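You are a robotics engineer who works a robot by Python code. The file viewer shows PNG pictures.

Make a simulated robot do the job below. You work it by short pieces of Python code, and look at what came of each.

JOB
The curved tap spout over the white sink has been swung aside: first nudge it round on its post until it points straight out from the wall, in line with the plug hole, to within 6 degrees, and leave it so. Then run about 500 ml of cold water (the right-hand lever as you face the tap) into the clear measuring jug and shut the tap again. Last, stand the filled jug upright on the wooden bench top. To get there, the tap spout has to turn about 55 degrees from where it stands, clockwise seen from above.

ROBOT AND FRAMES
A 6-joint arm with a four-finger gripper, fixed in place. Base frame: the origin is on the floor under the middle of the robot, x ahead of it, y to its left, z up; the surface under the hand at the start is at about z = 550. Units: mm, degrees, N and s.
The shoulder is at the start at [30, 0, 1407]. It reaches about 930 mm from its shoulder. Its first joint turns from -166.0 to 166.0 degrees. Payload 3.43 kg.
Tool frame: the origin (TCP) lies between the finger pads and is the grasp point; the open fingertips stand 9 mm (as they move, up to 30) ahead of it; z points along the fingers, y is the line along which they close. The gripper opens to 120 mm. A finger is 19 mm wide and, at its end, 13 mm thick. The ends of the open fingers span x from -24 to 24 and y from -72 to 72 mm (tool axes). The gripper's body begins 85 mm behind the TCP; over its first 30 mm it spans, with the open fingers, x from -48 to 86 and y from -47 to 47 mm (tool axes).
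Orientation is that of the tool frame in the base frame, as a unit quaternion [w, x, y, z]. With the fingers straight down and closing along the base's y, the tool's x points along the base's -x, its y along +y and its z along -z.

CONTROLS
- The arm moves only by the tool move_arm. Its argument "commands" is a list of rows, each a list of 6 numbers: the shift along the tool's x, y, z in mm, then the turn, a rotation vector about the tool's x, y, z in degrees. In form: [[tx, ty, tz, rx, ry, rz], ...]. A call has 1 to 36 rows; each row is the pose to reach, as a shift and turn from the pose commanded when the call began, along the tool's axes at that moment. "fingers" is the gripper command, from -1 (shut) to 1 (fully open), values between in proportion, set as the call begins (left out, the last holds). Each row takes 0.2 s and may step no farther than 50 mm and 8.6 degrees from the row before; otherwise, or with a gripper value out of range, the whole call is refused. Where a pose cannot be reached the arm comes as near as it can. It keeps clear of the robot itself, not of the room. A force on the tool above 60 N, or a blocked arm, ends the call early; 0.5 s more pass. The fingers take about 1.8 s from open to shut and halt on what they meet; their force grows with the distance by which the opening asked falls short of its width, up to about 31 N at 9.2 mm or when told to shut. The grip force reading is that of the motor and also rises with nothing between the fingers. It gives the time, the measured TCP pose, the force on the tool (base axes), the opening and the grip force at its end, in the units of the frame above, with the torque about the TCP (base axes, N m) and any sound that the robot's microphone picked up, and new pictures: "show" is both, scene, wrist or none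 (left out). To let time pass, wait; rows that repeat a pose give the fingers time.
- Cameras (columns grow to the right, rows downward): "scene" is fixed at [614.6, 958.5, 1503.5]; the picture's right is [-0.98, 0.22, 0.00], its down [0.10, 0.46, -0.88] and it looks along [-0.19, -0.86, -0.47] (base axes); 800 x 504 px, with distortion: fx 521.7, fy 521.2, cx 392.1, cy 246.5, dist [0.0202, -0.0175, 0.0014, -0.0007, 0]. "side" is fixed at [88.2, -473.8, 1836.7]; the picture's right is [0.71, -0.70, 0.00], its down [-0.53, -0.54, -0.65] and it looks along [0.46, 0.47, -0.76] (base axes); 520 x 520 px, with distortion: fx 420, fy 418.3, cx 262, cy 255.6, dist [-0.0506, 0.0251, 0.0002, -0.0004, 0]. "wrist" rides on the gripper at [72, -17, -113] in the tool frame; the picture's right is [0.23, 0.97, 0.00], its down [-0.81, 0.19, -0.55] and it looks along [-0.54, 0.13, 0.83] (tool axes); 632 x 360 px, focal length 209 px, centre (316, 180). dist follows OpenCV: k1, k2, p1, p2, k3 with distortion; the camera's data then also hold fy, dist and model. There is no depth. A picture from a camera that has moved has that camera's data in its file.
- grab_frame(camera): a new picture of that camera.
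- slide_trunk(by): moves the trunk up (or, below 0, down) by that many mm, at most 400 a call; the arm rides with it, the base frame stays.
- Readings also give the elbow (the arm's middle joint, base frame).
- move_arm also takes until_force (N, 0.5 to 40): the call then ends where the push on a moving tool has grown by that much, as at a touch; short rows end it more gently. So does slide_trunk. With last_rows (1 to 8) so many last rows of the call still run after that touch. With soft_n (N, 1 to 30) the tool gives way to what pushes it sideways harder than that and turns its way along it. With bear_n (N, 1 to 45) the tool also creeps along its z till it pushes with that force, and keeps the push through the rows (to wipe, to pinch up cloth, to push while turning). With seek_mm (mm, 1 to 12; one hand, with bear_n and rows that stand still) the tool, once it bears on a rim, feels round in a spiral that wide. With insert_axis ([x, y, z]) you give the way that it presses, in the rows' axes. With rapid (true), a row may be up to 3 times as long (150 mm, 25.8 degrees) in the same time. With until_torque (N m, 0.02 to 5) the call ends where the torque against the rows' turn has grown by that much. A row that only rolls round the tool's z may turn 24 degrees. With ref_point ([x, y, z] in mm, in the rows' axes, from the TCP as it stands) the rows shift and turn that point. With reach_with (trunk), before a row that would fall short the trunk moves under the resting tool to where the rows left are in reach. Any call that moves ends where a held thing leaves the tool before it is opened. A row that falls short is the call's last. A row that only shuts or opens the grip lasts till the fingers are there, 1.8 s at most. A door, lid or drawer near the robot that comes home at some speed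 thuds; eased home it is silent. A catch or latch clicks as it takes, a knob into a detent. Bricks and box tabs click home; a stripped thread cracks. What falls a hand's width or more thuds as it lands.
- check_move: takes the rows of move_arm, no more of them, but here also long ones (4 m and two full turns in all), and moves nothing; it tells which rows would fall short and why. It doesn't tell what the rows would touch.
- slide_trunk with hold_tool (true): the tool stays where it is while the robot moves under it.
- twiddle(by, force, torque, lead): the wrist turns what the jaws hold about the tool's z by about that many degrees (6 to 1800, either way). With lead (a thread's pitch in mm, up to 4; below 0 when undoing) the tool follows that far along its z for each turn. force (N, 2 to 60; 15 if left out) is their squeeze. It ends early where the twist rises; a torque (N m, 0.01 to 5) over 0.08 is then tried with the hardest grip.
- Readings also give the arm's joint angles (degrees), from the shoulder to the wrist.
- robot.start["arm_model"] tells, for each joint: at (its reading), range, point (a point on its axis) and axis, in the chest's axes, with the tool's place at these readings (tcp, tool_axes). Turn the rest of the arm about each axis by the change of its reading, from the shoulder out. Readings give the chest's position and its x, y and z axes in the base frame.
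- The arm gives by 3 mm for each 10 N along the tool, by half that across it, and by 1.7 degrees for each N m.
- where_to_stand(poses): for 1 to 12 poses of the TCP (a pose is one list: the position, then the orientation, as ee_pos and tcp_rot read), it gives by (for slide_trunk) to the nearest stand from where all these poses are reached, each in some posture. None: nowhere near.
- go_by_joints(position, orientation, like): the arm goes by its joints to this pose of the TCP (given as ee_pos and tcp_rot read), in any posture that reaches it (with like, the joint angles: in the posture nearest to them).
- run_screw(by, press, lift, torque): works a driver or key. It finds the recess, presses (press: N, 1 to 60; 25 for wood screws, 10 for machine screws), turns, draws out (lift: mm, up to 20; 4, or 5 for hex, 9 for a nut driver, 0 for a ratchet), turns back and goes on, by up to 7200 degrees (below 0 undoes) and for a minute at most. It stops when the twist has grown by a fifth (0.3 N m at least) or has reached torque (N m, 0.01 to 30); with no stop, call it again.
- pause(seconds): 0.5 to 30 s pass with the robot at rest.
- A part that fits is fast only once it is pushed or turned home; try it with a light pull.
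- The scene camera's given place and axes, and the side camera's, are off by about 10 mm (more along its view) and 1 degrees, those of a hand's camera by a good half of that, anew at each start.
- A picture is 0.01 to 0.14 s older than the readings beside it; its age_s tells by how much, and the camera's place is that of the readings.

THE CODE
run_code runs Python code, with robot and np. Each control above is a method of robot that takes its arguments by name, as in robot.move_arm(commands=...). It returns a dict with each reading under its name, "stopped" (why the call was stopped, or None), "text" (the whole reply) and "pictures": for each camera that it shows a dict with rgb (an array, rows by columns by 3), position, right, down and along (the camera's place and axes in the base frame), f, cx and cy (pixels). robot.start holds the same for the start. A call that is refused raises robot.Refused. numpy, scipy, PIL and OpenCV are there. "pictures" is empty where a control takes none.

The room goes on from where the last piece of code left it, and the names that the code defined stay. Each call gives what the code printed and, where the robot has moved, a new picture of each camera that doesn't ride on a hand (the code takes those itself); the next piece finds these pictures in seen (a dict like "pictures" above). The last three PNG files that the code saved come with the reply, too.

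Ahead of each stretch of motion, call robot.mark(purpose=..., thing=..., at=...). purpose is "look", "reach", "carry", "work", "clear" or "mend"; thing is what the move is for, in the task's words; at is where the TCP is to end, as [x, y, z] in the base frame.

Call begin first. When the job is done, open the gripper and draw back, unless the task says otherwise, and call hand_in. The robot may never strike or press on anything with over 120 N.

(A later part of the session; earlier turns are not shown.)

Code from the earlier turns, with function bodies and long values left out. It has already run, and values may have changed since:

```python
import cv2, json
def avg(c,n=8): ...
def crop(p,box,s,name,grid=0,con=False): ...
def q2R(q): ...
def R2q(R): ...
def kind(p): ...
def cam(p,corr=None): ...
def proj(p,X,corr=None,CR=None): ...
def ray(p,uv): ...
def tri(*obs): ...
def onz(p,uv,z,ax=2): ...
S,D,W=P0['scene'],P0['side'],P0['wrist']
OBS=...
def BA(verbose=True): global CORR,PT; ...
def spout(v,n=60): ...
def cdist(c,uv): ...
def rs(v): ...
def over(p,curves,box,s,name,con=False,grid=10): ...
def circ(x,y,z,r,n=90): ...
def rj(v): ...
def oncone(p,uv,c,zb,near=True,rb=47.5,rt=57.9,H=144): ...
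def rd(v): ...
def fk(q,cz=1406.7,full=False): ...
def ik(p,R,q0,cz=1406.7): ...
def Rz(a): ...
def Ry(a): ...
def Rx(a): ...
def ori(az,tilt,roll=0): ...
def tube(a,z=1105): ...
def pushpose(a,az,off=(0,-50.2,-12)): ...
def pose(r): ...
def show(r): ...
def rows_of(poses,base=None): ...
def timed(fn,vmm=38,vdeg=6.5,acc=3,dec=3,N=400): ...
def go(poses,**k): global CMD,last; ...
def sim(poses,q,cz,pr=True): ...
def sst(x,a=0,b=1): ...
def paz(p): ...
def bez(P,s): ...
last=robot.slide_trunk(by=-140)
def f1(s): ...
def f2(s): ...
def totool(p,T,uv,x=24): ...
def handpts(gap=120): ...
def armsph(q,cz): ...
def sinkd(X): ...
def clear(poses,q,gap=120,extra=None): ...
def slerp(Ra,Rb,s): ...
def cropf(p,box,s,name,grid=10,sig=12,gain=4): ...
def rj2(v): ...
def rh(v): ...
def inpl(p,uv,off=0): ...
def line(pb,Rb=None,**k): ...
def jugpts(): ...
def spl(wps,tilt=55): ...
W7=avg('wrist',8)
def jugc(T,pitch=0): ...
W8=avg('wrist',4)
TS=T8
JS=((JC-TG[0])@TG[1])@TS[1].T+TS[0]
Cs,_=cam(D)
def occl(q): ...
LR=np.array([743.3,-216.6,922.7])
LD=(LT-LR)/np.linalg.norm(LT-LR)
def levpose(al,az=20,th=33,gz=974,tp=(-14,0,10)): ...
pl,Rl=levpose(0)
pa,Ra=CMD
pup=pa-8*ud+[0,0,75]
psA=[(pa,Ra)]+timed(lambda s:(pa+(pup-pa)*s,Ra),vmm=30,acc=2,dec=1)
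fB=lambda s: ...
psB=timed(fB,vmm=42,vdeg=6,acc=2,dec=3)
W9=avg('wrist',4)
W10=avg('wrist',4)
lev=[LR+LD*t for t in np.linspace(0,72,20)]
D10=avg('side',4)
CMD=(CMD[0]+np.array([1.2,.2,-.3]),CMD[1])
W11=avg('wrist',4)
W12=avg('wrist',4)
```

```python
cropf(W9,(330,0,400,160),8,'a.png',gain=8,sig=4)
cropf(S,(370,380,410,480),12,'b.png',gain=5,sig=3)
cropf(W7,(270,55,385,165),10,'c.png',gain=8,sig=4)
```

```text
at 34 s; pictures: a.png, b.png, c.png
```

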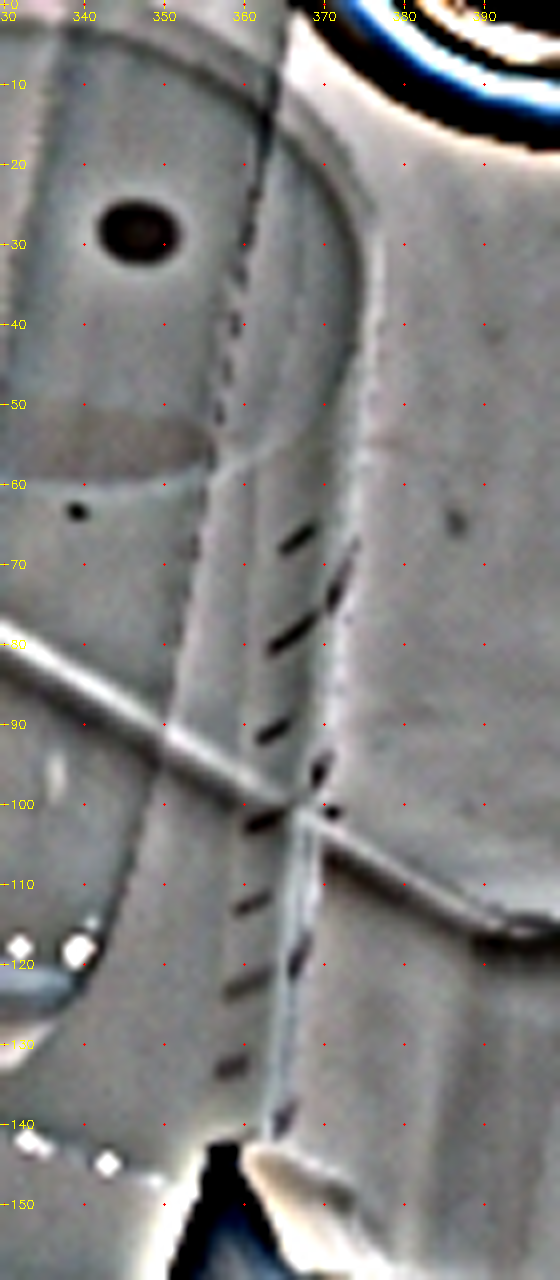

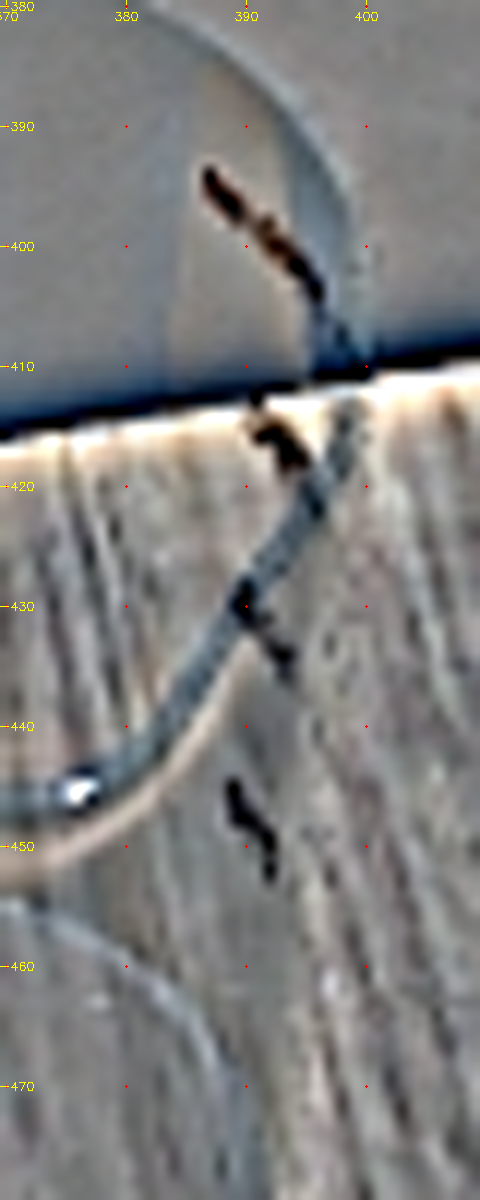

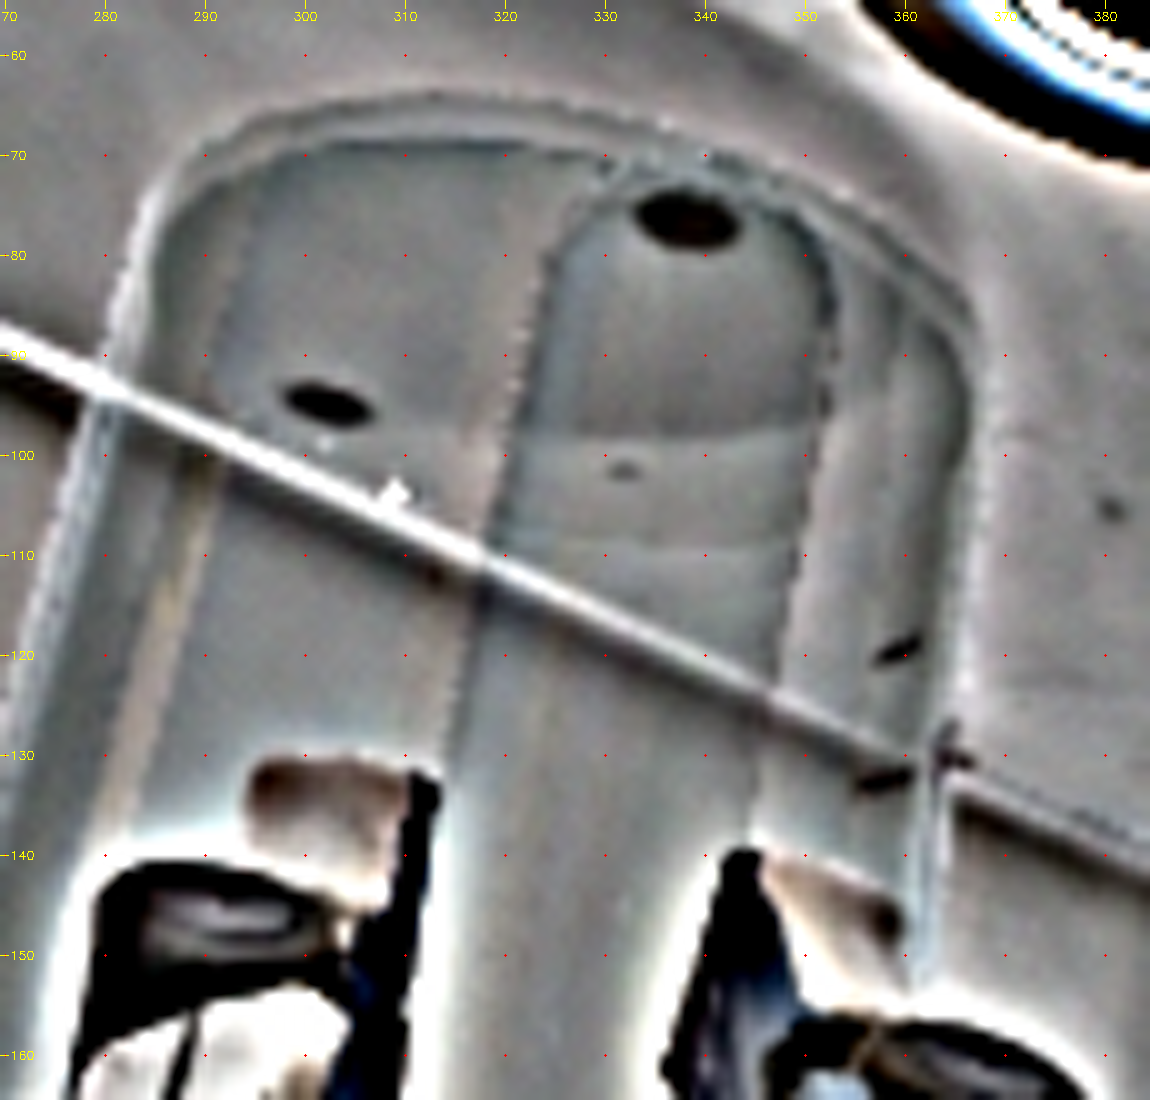

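```python
print(JS)
tk=[(366.6,67),(365.8,79),(363.6,91),(362.3,102.2),(361,112.5),(360.3,122.6),(358.5,132.8)]
Z=[]
for uv in tk:
    X=oncone(W9,uv,JS,JS[2],near=False,rb=49,rt=58.5); Z.append(X[2]); print(X-JS,np.degrees(np.arctan2(X[1]-JS[1],X[0]-JS[0])).round(1))
print(np.diff(Z))
# ticks seen in both W8 (in hand, on floor) and W9
print(tri((W8,(359.3,119.5)),(W9,tk[0]))[0]-JS, tri((W8,(357.8,132.5)),(W9,tk[1]))[0]-JS)
def overf(p,curves,box,s,name,gain=8,sig=5):
    a=p['f32'].astype(np.float32); q=dict(p); q['rgb']=np.clip(128+(a-cv2.GaussianBlur(a,(0,0),sig))*gain,0,255); over(q,curves,box,s,name)
overf(W9,[circ(JS[0],JS[1],JS[2]+h,r) for h,r in [(4.2,47.2),(144.3,58.5)]],(250,0,390,170),8,'a.png')
```

```text
[ 574.1 -149.5  552.7]
[-13.   48.7  20.8] 104.9
[-14.9  49.2  37.3] 106.9
[-13.3  50.7  52.3] 104.7
[-13.7  51.6  67. ] 104.9
[-13.8  52.5  80.5] 104.7
[-15.3  53.   94.1] 106.1
[-14.1  54.2 107.1] 104.6
[16.6 15.  14.8 13.5 13.6 13. ]
[-5.8 56.1 14.4] [-8.3 55.8 32.1]
at 34 s; pictures: a.png
```

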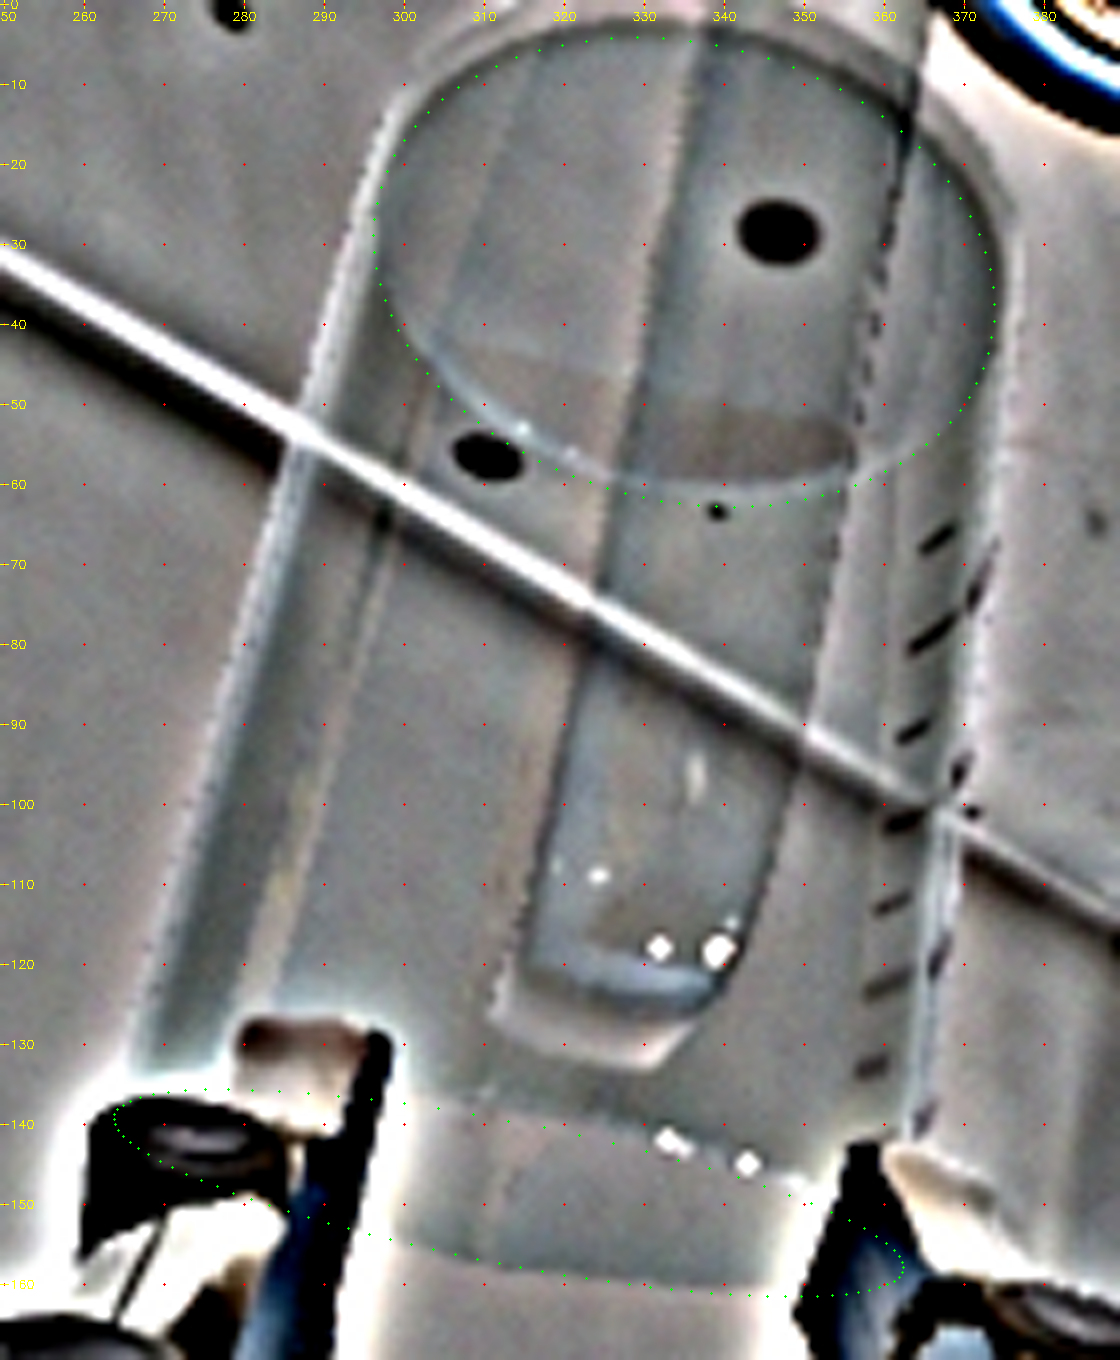

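```python
HT=[0,17.6,34.3,49.7,64.3,78,91.5,104.5]; VT=np.arange(8)*125.
ZF=JS[2]+4.0
def wcirc(h,n=90): return circ(JS[0],JS[1],ZF+h,47.2+h*.07,n)
DREF=avg('side',8); SREF=avg('scene',8)
print(robot.grab_frame(camera='side').keys())
LOG=[]
def snap(t):
    d=robot.grab_frame(camera='side'); s=robot.grab_frame(camera='scene')
    LOG.append((d.get('t',t),d['pictures']['side'],s['pictures']['scene'])); return LOG[-1]
def view(k=-1):
    t,d,s=LOG[k]
    over(d,[wcirc(64.3,50)],(270,320,335,400),11,'a.png',True)
    q=dict(d); q['rgb']=np.clip(128+(d['rgb']-DREF['f32'])*5,0,255); over(q,[wcirc(64.3,50)],(270,320,335,400),11,'b.png')
    crop(s,(200,120,380,360),4,'c.png')
def lever(a0,a1,n,**k): return go([levpose(a0+(a1-a0)*x) for x in np.linspace(0,1,n+1)[1:]],**k)
robot.mark(purpose='work',thing='cold water lever',at=levpose(14)[0].round().tolist())
lever(0,14,5); AL=14
snap(last['t']); view()
```

```text
dict_keys(['stopped', 'text', 'taken', 'pictures'])
t: 35.7
ee_pos: [714.7, -229.6, 968.8]
tcp_rot: [0.404, -0.16, 0.897, 0.086]
force: [5.6, -1.1, 0.4]
torque: [0.24, -0.14, 0.01]
finger_gap: 13.1
gripper_force: 25.2
joint angles: [30.3, 70.6, 0.0, 67.2, -99.6, -37.3, 63.3]
elbow: [331.6, -173.4, 1348.6]
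joints allow a turn about the tool's z of: [110.0, -230.0]
trunk travel left (down, up): [-179.0, 261.0]
chest position: [0.7, 1.0, 1267.5]
chest axes: [[1.0, 0.0, -0.0006], [0.0, 1.0, 0.0001], [0.0006, -0.0001, 1.0]]
err [ 2.3 -1.2  0.5] [0.38, -0.27, -0.09]
at 36 s; pictures: scene, side, a.png, b.png, c.png
```

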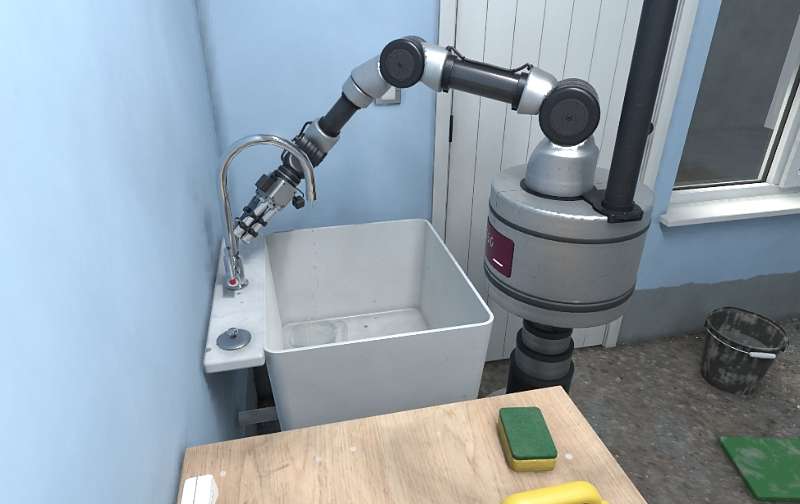

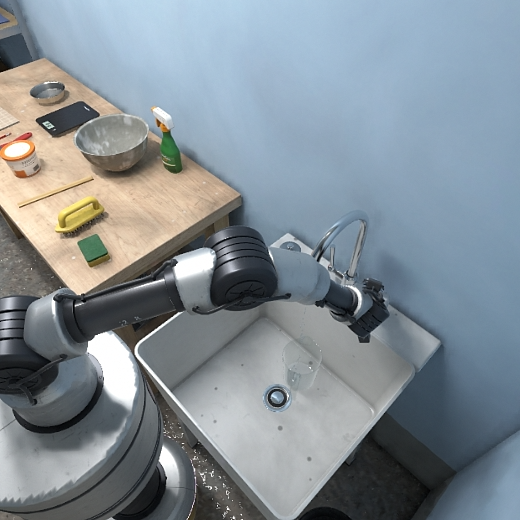

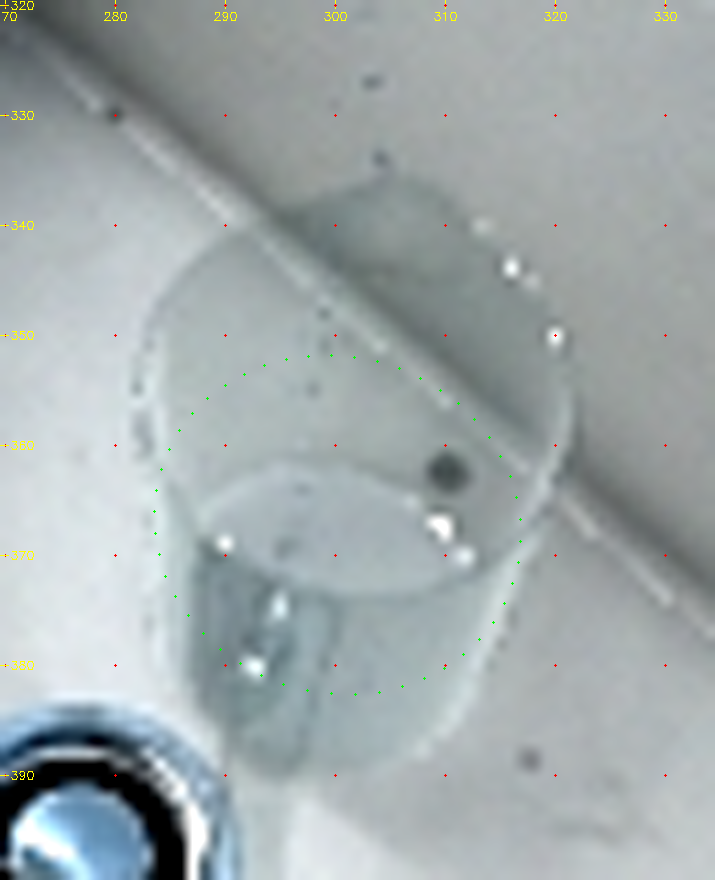

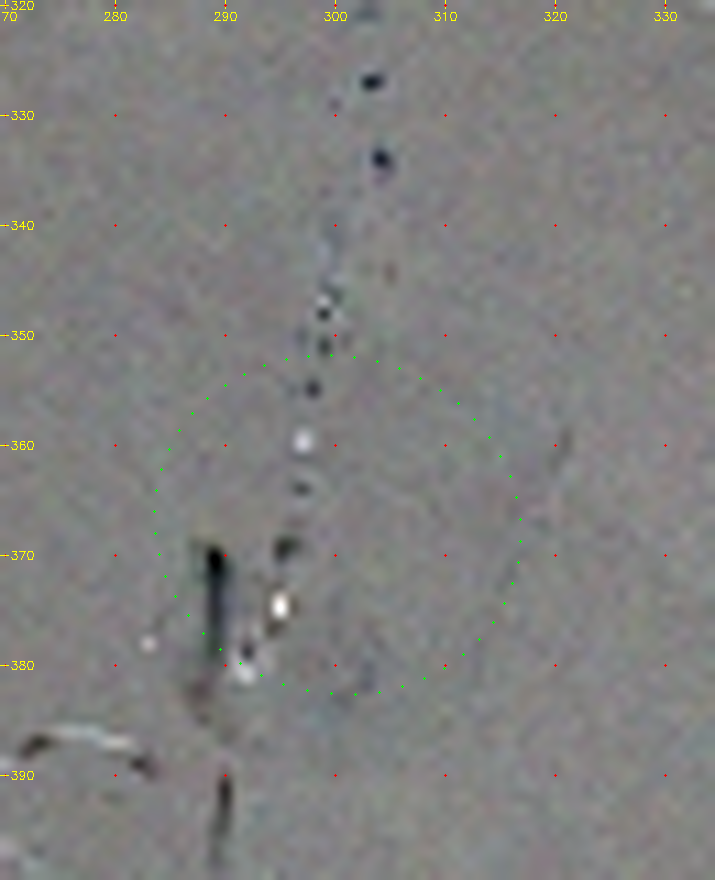

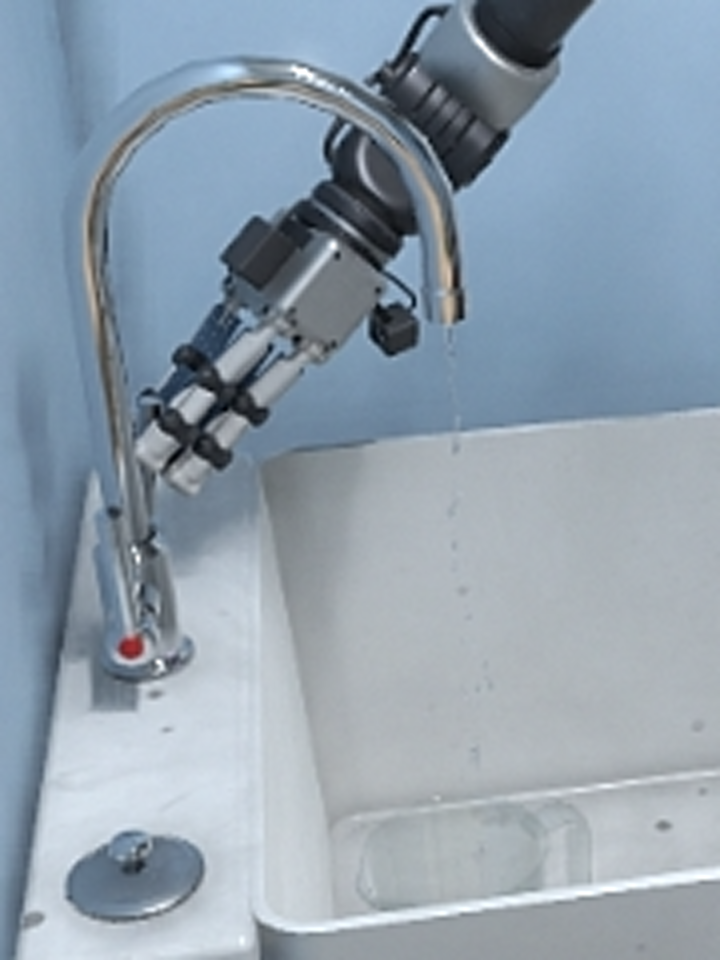

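```python
robot.mark(purpose='work',thing='cold water lever',at=levpose(22)[0].round().tolist())
lever(14,22,3); AL=22
snap(last['t'])
r=robot.pause(seconds=1.5); print(r['text']); snap(r['t']); view()
```

```text
t: 37.0
ee_pos: [707.0, -228.8, 964.2]
tcp_rot: [0.464, -0.164, 0.867, 0.075]
force: [7.2, -1.7, 1.0]
torque: [0.24, -0.09, 0.02]
finger_gap: 13.1
gripper_force: 25.5
joint angles: [31.7, 71.3, 0.0, 72.9, -81.9, -41.0, 42.8]
elbow: [323.8, -181.6, 1346.5]
joints allow a turn about the tool's z of: [130.0, -210.0]
trunk travel left (down, up): [-179.0, 261.0]
chest position: [0.5, 1.0, 1267.5]
chest axes: [[1.0, 0.0, -0.0004], [0.0, 1.0, 0.0001], [0.0004, -0.0001, 1.0]]
err [ 2.3 -0.4  0.8] [0.47, -0.08, -0.17]
t: 38.7
ee_pos: [707.0, -228.8, 964.1]
tcp_rot: [0.464, -0.163, 0.867, 0.075]
force: [5.5, -0.1, 0.8]
mean force: [5.92, -0.38, 1.35]
torque: [0.25, -0.14, 0.02]
finger_gap: 13.1
gripper_force: 25.6
joint angles: [31.7, 71.3, 0.0, 72.9, -81.9, -41.0, 42.8]
elbow: [323.8, -181.6, 1346.5]
trunk travel left (down, up): [-179.0, 261.0]
chest position: [0.5, 1.0, 1267.5]
chest axes: [[1.0, 0.0, -0.0004], [0.0, 1.0, 0.0], [0.0004, 0.0, 1.0]]
at 39 s; pictures: scene, side, a.png, b.png, c.png
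```

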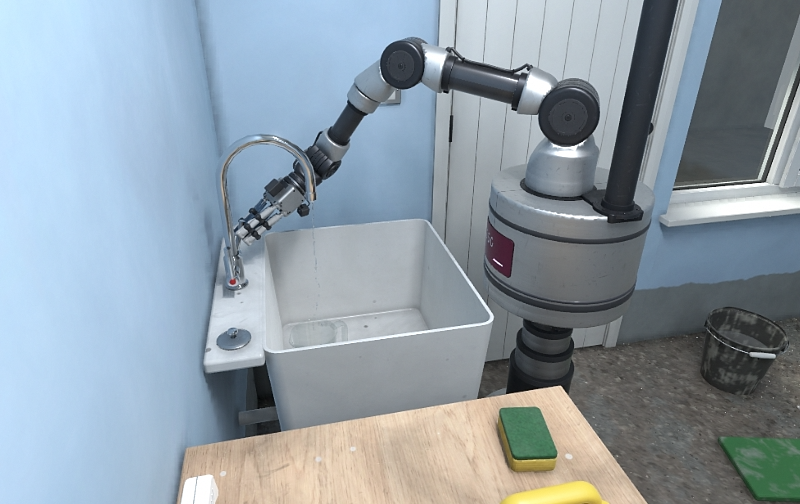

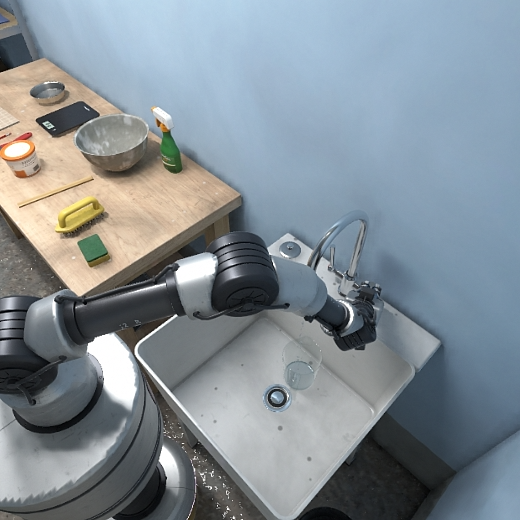

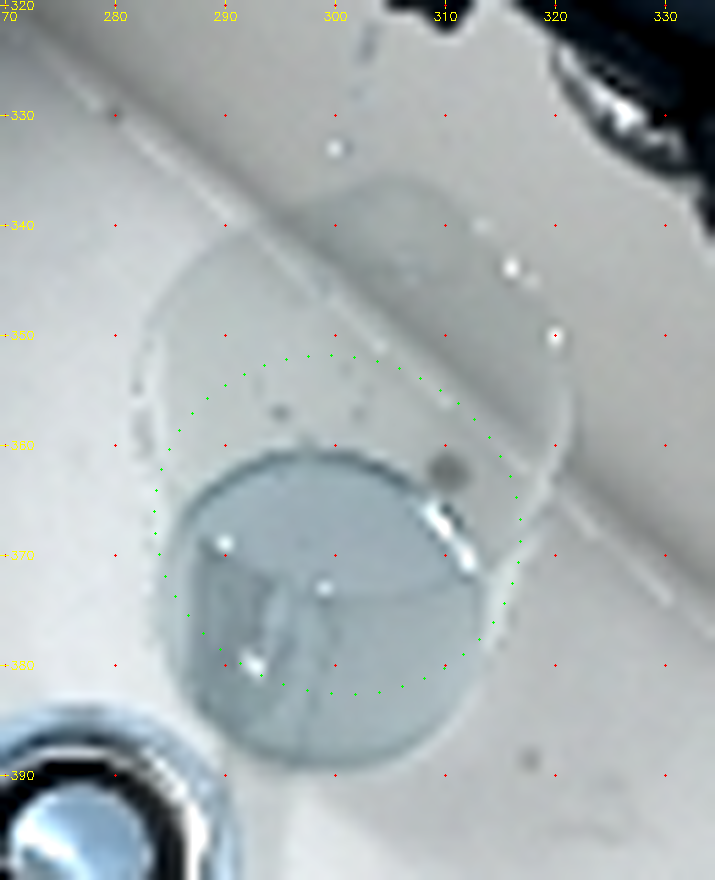

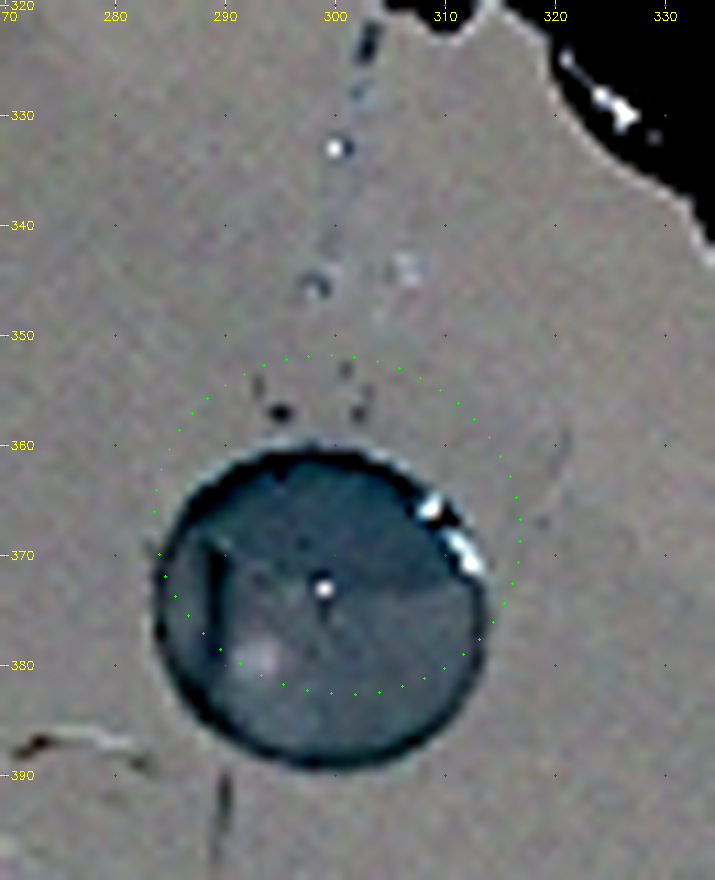

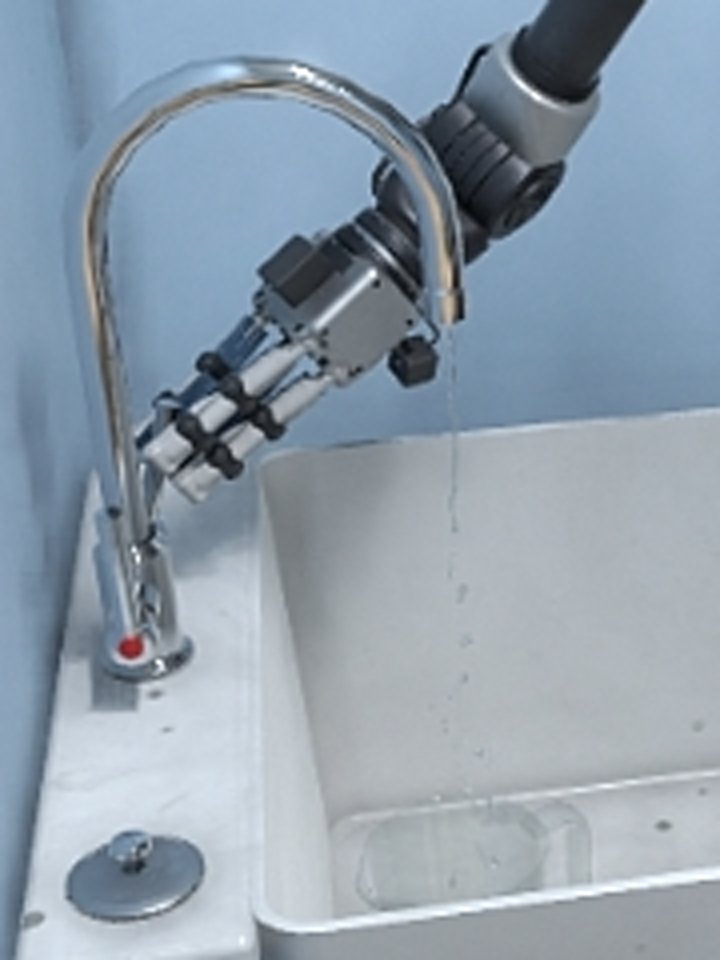

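```python
from scipy.ndimage import map_coordinates
fa=np.arctan2(JS[1]-Cs[1],JS[0]-Cs[0]); HG=np.arange(-25,110,.5); ang=fa+np.radians(np.linspace(-35,50,35))
UV=np.array([proj(DREF,np.c_[JS[0]+(47.2+h*.07)*np.cos(ang),JS[1]+(47.2+h*.07)*np.sin(ang),np.full(len(ang),ZF+h)]) for h in HG])
def level(d):
    df=(DREF['f32']-d['rgb'])[:,:,:2].mean(2)
    pr=np.median(map_coordinates(df[330:400,270:335],[UV[...,1]-330,UV[...,0]-270],order=3),1)
    i=pr.argmax(); base=np.median(pr[min(i+30,len(pr)-5):][:40]); half=(pr[i]+base)/2
    j=i+np.argmax(pr[i:]<half); e=np.interp(half,[pr[j],pr[j-1]],[HG[j],HG[j-1]])
    return float(HG[i]),round(float(e),1),round(float(pr[i]-base),1)
for t,d,s in LOG: print(t,level(d))
for i in range(4):
    r=robot.pause(seconds=1.5); t,d,s=snap(r['t']); L=level(d); print(t,L,np.interp(L[1],HT,VT).round())
    if L[1]>50: break
view()
```

```text
35.7 (6.0, 9.2, 0.9)
37.0 (6.5, 12.0, 2.0)
38.7 (6.5, 11.8, 41.7)
42.9 (13.0, 19.1, 42.8) 136.0
44.6 (15.5, 21.2, 44.7) 152.0
46.4 (19.5, 24.5, 42.9) 177.0
48.2 (22.0, 26.8, 43.6) 194.0
at 48 s; pictures: scene, side, a.png, b.png, c.png
```

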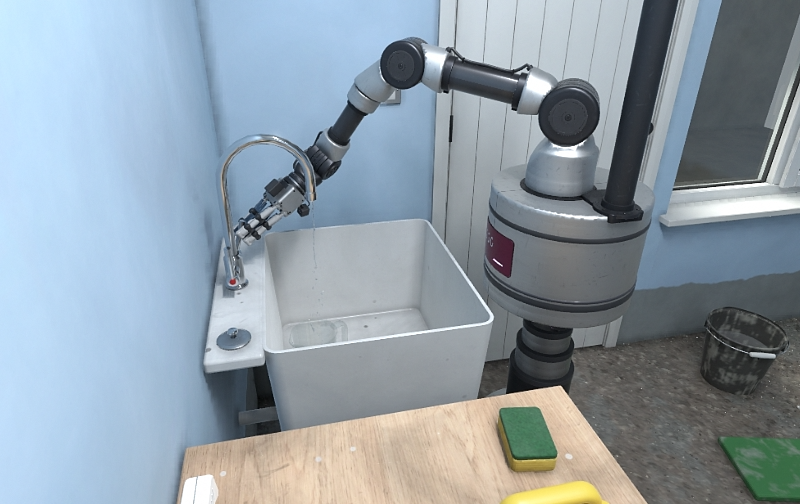

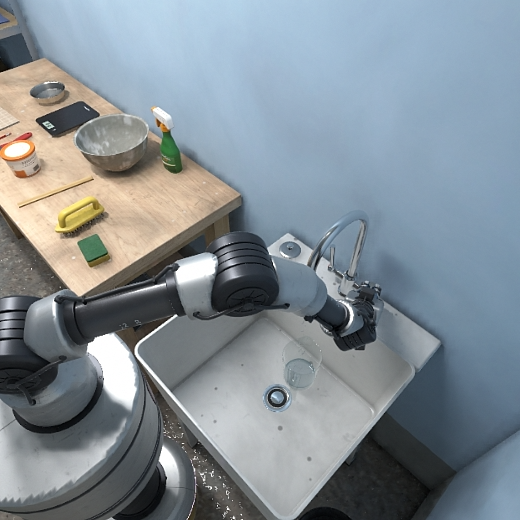

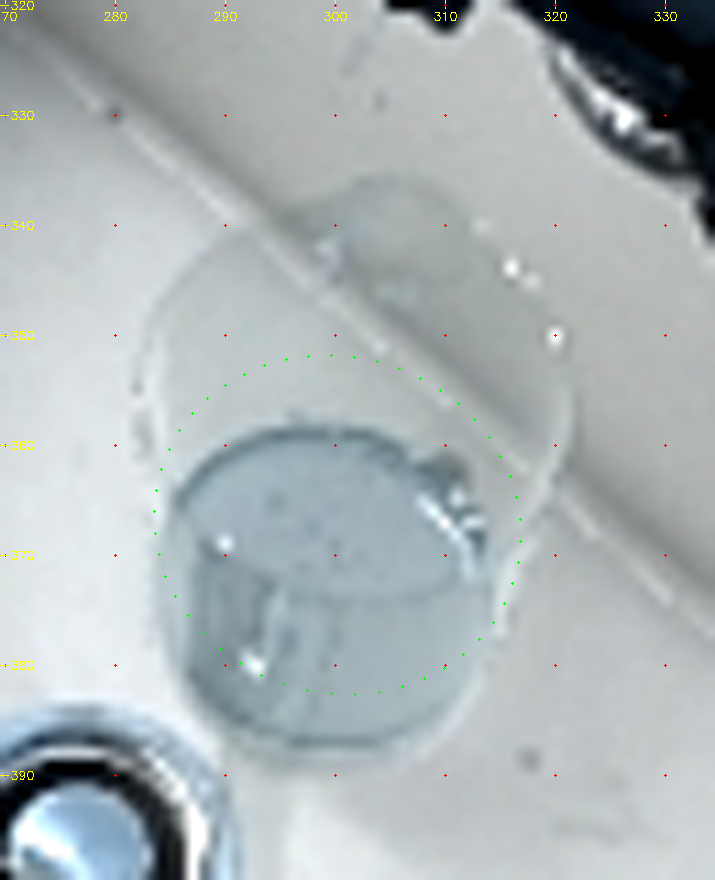

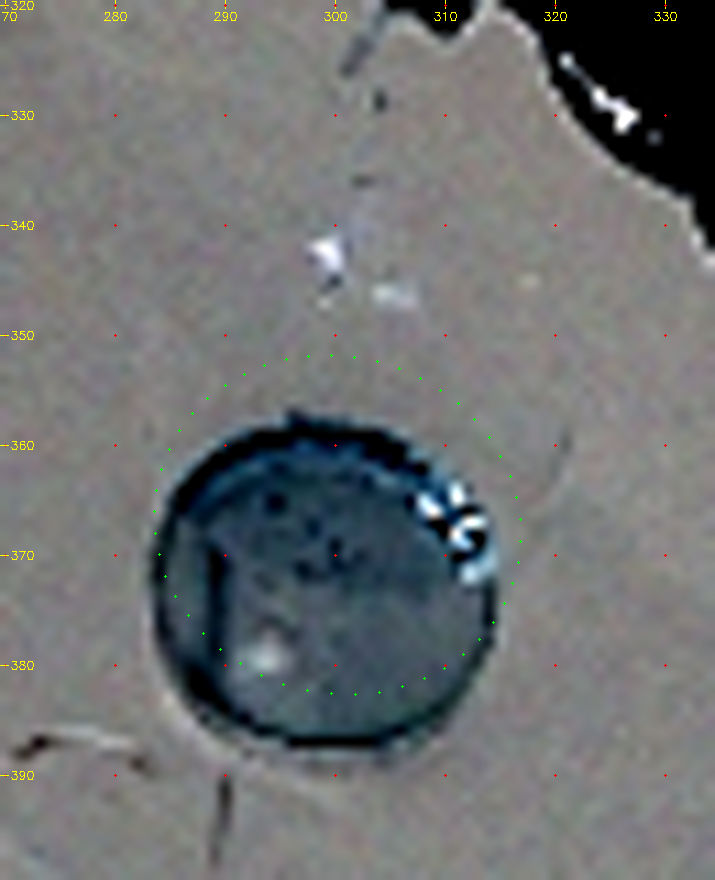

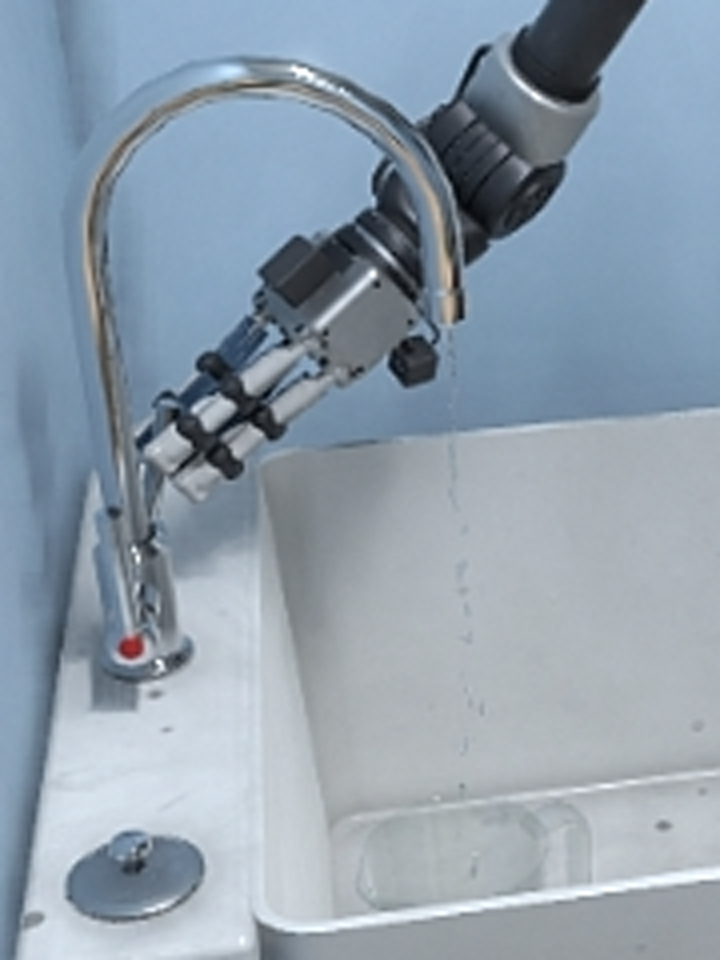

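```python
for i in range(7):
    r=robot.pause(seconds=2.5); t,d,s=snap(r['t']); L=level(d); print(t,L,np.interp(L[1]-7.5,HT,VT).round())
    if L[1]-7.5>50: break
HG2=np.arange(-5,85,.5); DR=np.arange(-4,2.1,.5)
UV2=proj(DREF,np.array([[circ(JS[0],JS[1],ZF+h,47.2+h*.07+dr,73)[:-1] for dr in DR] for h in HG2]).reshape(-1,3)).reshape(len(HG2),len(DR),72,2)
def ring(d):
    df=(DREF['f32']-d['rgb'])[330:400,270:335,:2].mean(2)
    sc=np.clip(map_coordinates(df,[UV2[...,1]-330,UV2[...,0]-270],order=3),0,60).mean(2)
    i,j=np.unravel_index(sc.argmax(),sc.shape); return float(HG2[i]),float(DR[j]),round(float(sc.max()),1)
RG=[(t,)+ring(d) for t,d,s in LOG[2:]]; print(RG)
tt=np.array([x[0] for x in RG])
for nm,hh in [('ring',[x[1] for x in RG]),('edge',[level(d)[1]-7.5 for t,d,s in LOG[2:]])]:
    c=np.polyfit(tt,np.interp(hh,HT,VT),1); print(nm,'rate',c[0].round(2),'t0',(-c[1]/c[0]).round(2),'t500',((500-c[1])/c[0]).round(1))
view()
```

```text
53.4 (30.0, 35.7, 51.5) 204.0
56.1 (36.0, 41.1, 51.5) 245.0
59.0 (40.5, 46.0, 48.1) 284.0
61.8 (44.0, 49.7, 49.1) 314.0
64.6 (48.5, 54.3, 48.0) 351.0
67.3 (51.5, 57.3, 51.2) 376.0
70.1 (57.5, 61.6, 50.8) 413.0
[(38.7, 7.5, -0.5, 25.3), (42.9, 14.5, -0.5, 29.1), (44.6, 16.5, -0.5, 28.5), (46.4, 20.0, -0.5, 26.2), (48.2, 22.0, -0.5, 27.7), (53.4, 31.5, -1.0, 28.8), (56.1, 36.5, -0.5, 28.3), (59.0, 40.5, -0.5, 29.7), (61.8, 45.0, -1.0, 30.4), (64.6, 48.0, -1.0, 30.9), (67.3, 53.0, -1.0, 31.8), (70.1, 58.0, -1.0, 30.7)]
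ring rate 12.46 t0 34.9 t500 75.0
edge rate 12.34 t0 36.49 t500 77.0
at 70 s; pictures: scene, side, a.png, b.png, c.png
```

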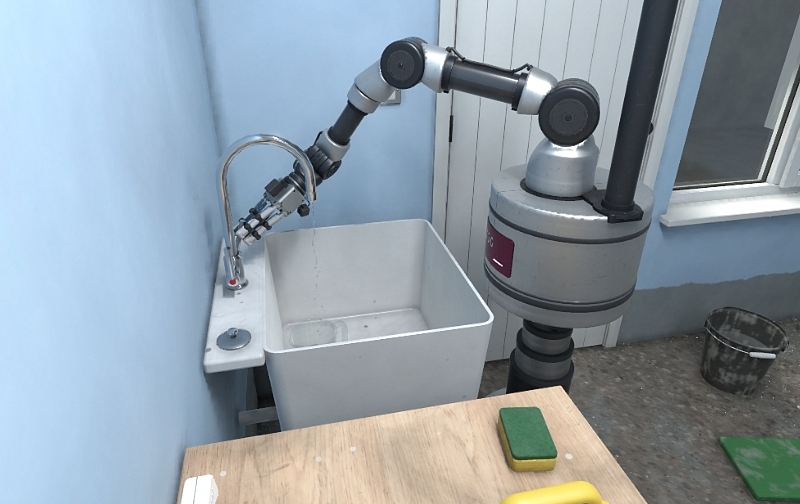

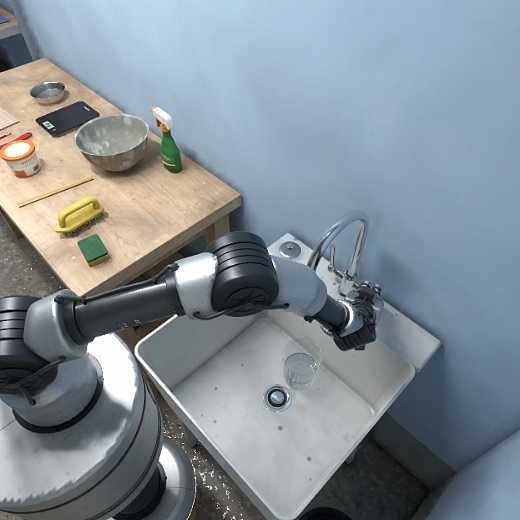

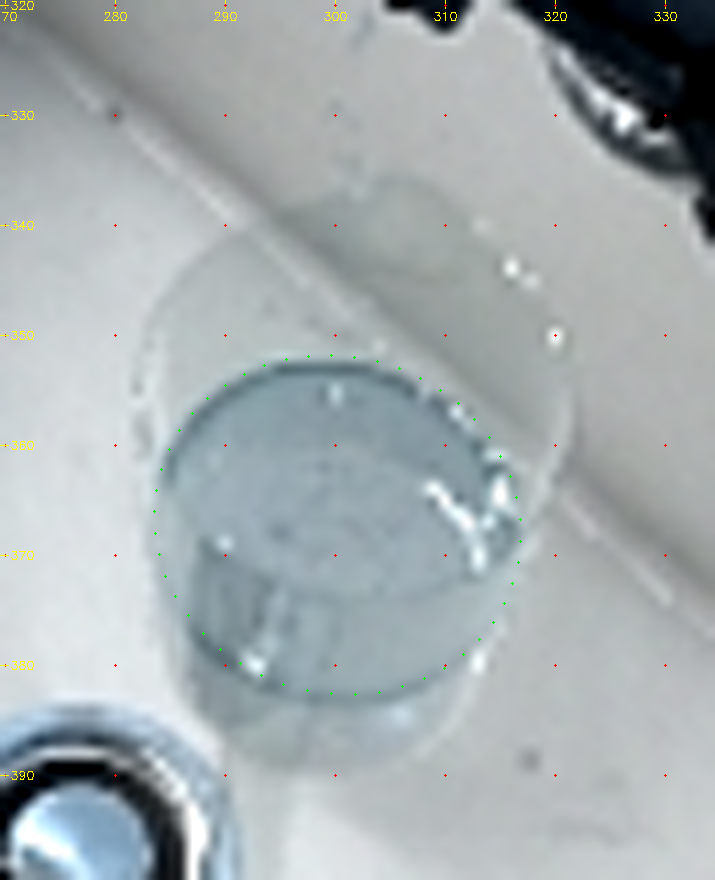

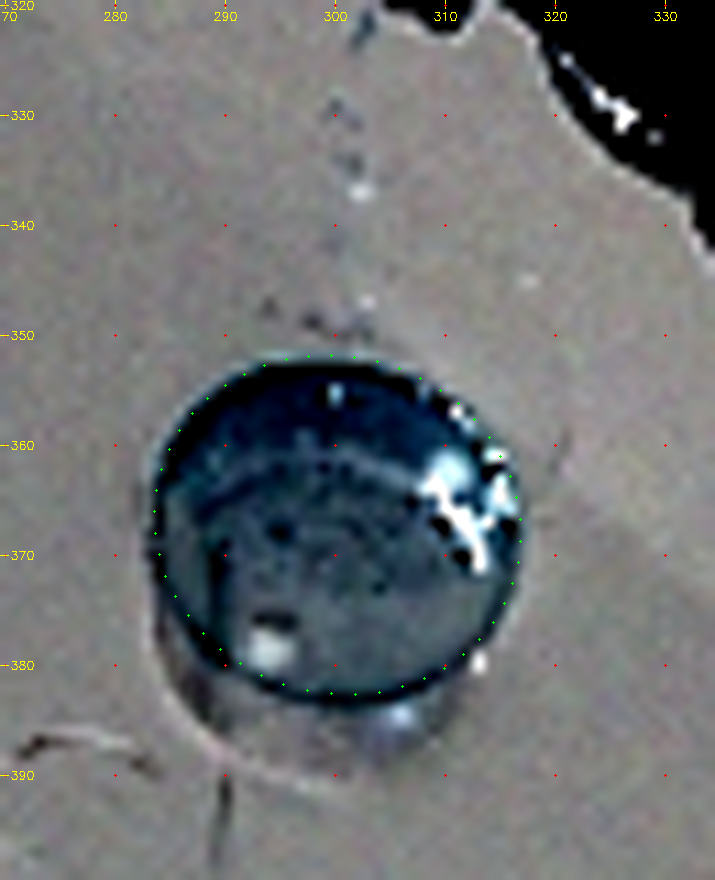

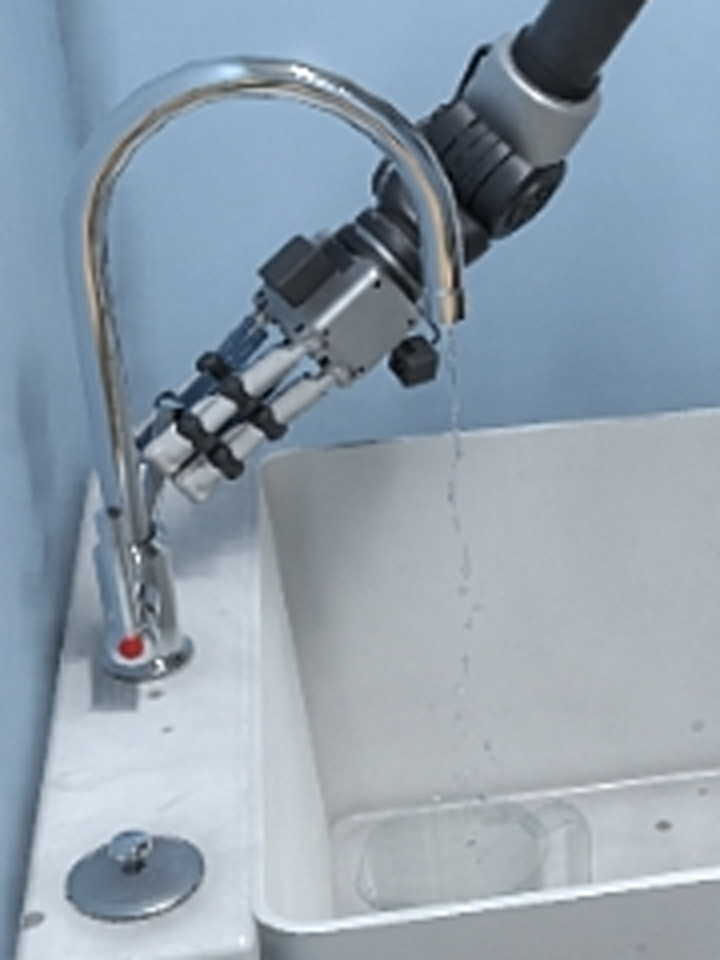

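```python
psC=[levpose(a) for a in (19.5,15.5,11,6.5,3,0.5,-1.5,-3)]
r=robot.pause(seconds=.5); print(r['t'])
w=75.4-r['t']
if w>=.5: r=robot.pause(seconds=w); print(r['t'])
robot.mark(purpose='work',thing='cold water lever',at=levpose(0)[0].round().tolist())
go(psC)
W13=avg('wrist',4); snap(last['t']); view(); print(ring(LOG[-1][1]),level(LOG[-1][1]))
over(W13,[lev],(230,70,430,280),5,'b.png')
```

```text
73.3
75.5
t: 77.5
ee_pos: [725.9, -228.5, 975.6]
tcp_rot: [0.258, -0.148, 0.949, 0.103]
force: [-6.8, 1.0, 2.4]
torque: [-0.23, 0.19, -0.04]
finger_gap: 13.1
gripper_force: 25.7
joint angles: [26.9, 76.7, 0.0, 42.7, -142.9, -48.5, 113.1]
elbow: [343.7, -158.4, 1312.6]
joints allow a turn about the tool's z of: [60.0, -280.0]
trunk travel left (down, up): [-179.0, 261.0]
chest position: [-0.1, -0.2, 1268.4]
chest axes: [[1.0, 0.0, 0.0008], [0.0, 1.0, -0.0002], [-0.0008, 0.0002, 1.0]]
err [-4.6 -0.1  0.8] [-0.54, 0.64, -0.03]
(68.0, -0.5, 32.2) (67.5, 73.5, 48.6)
at 78 s; pictures: scene, side, a.png, c.png, b.png
```

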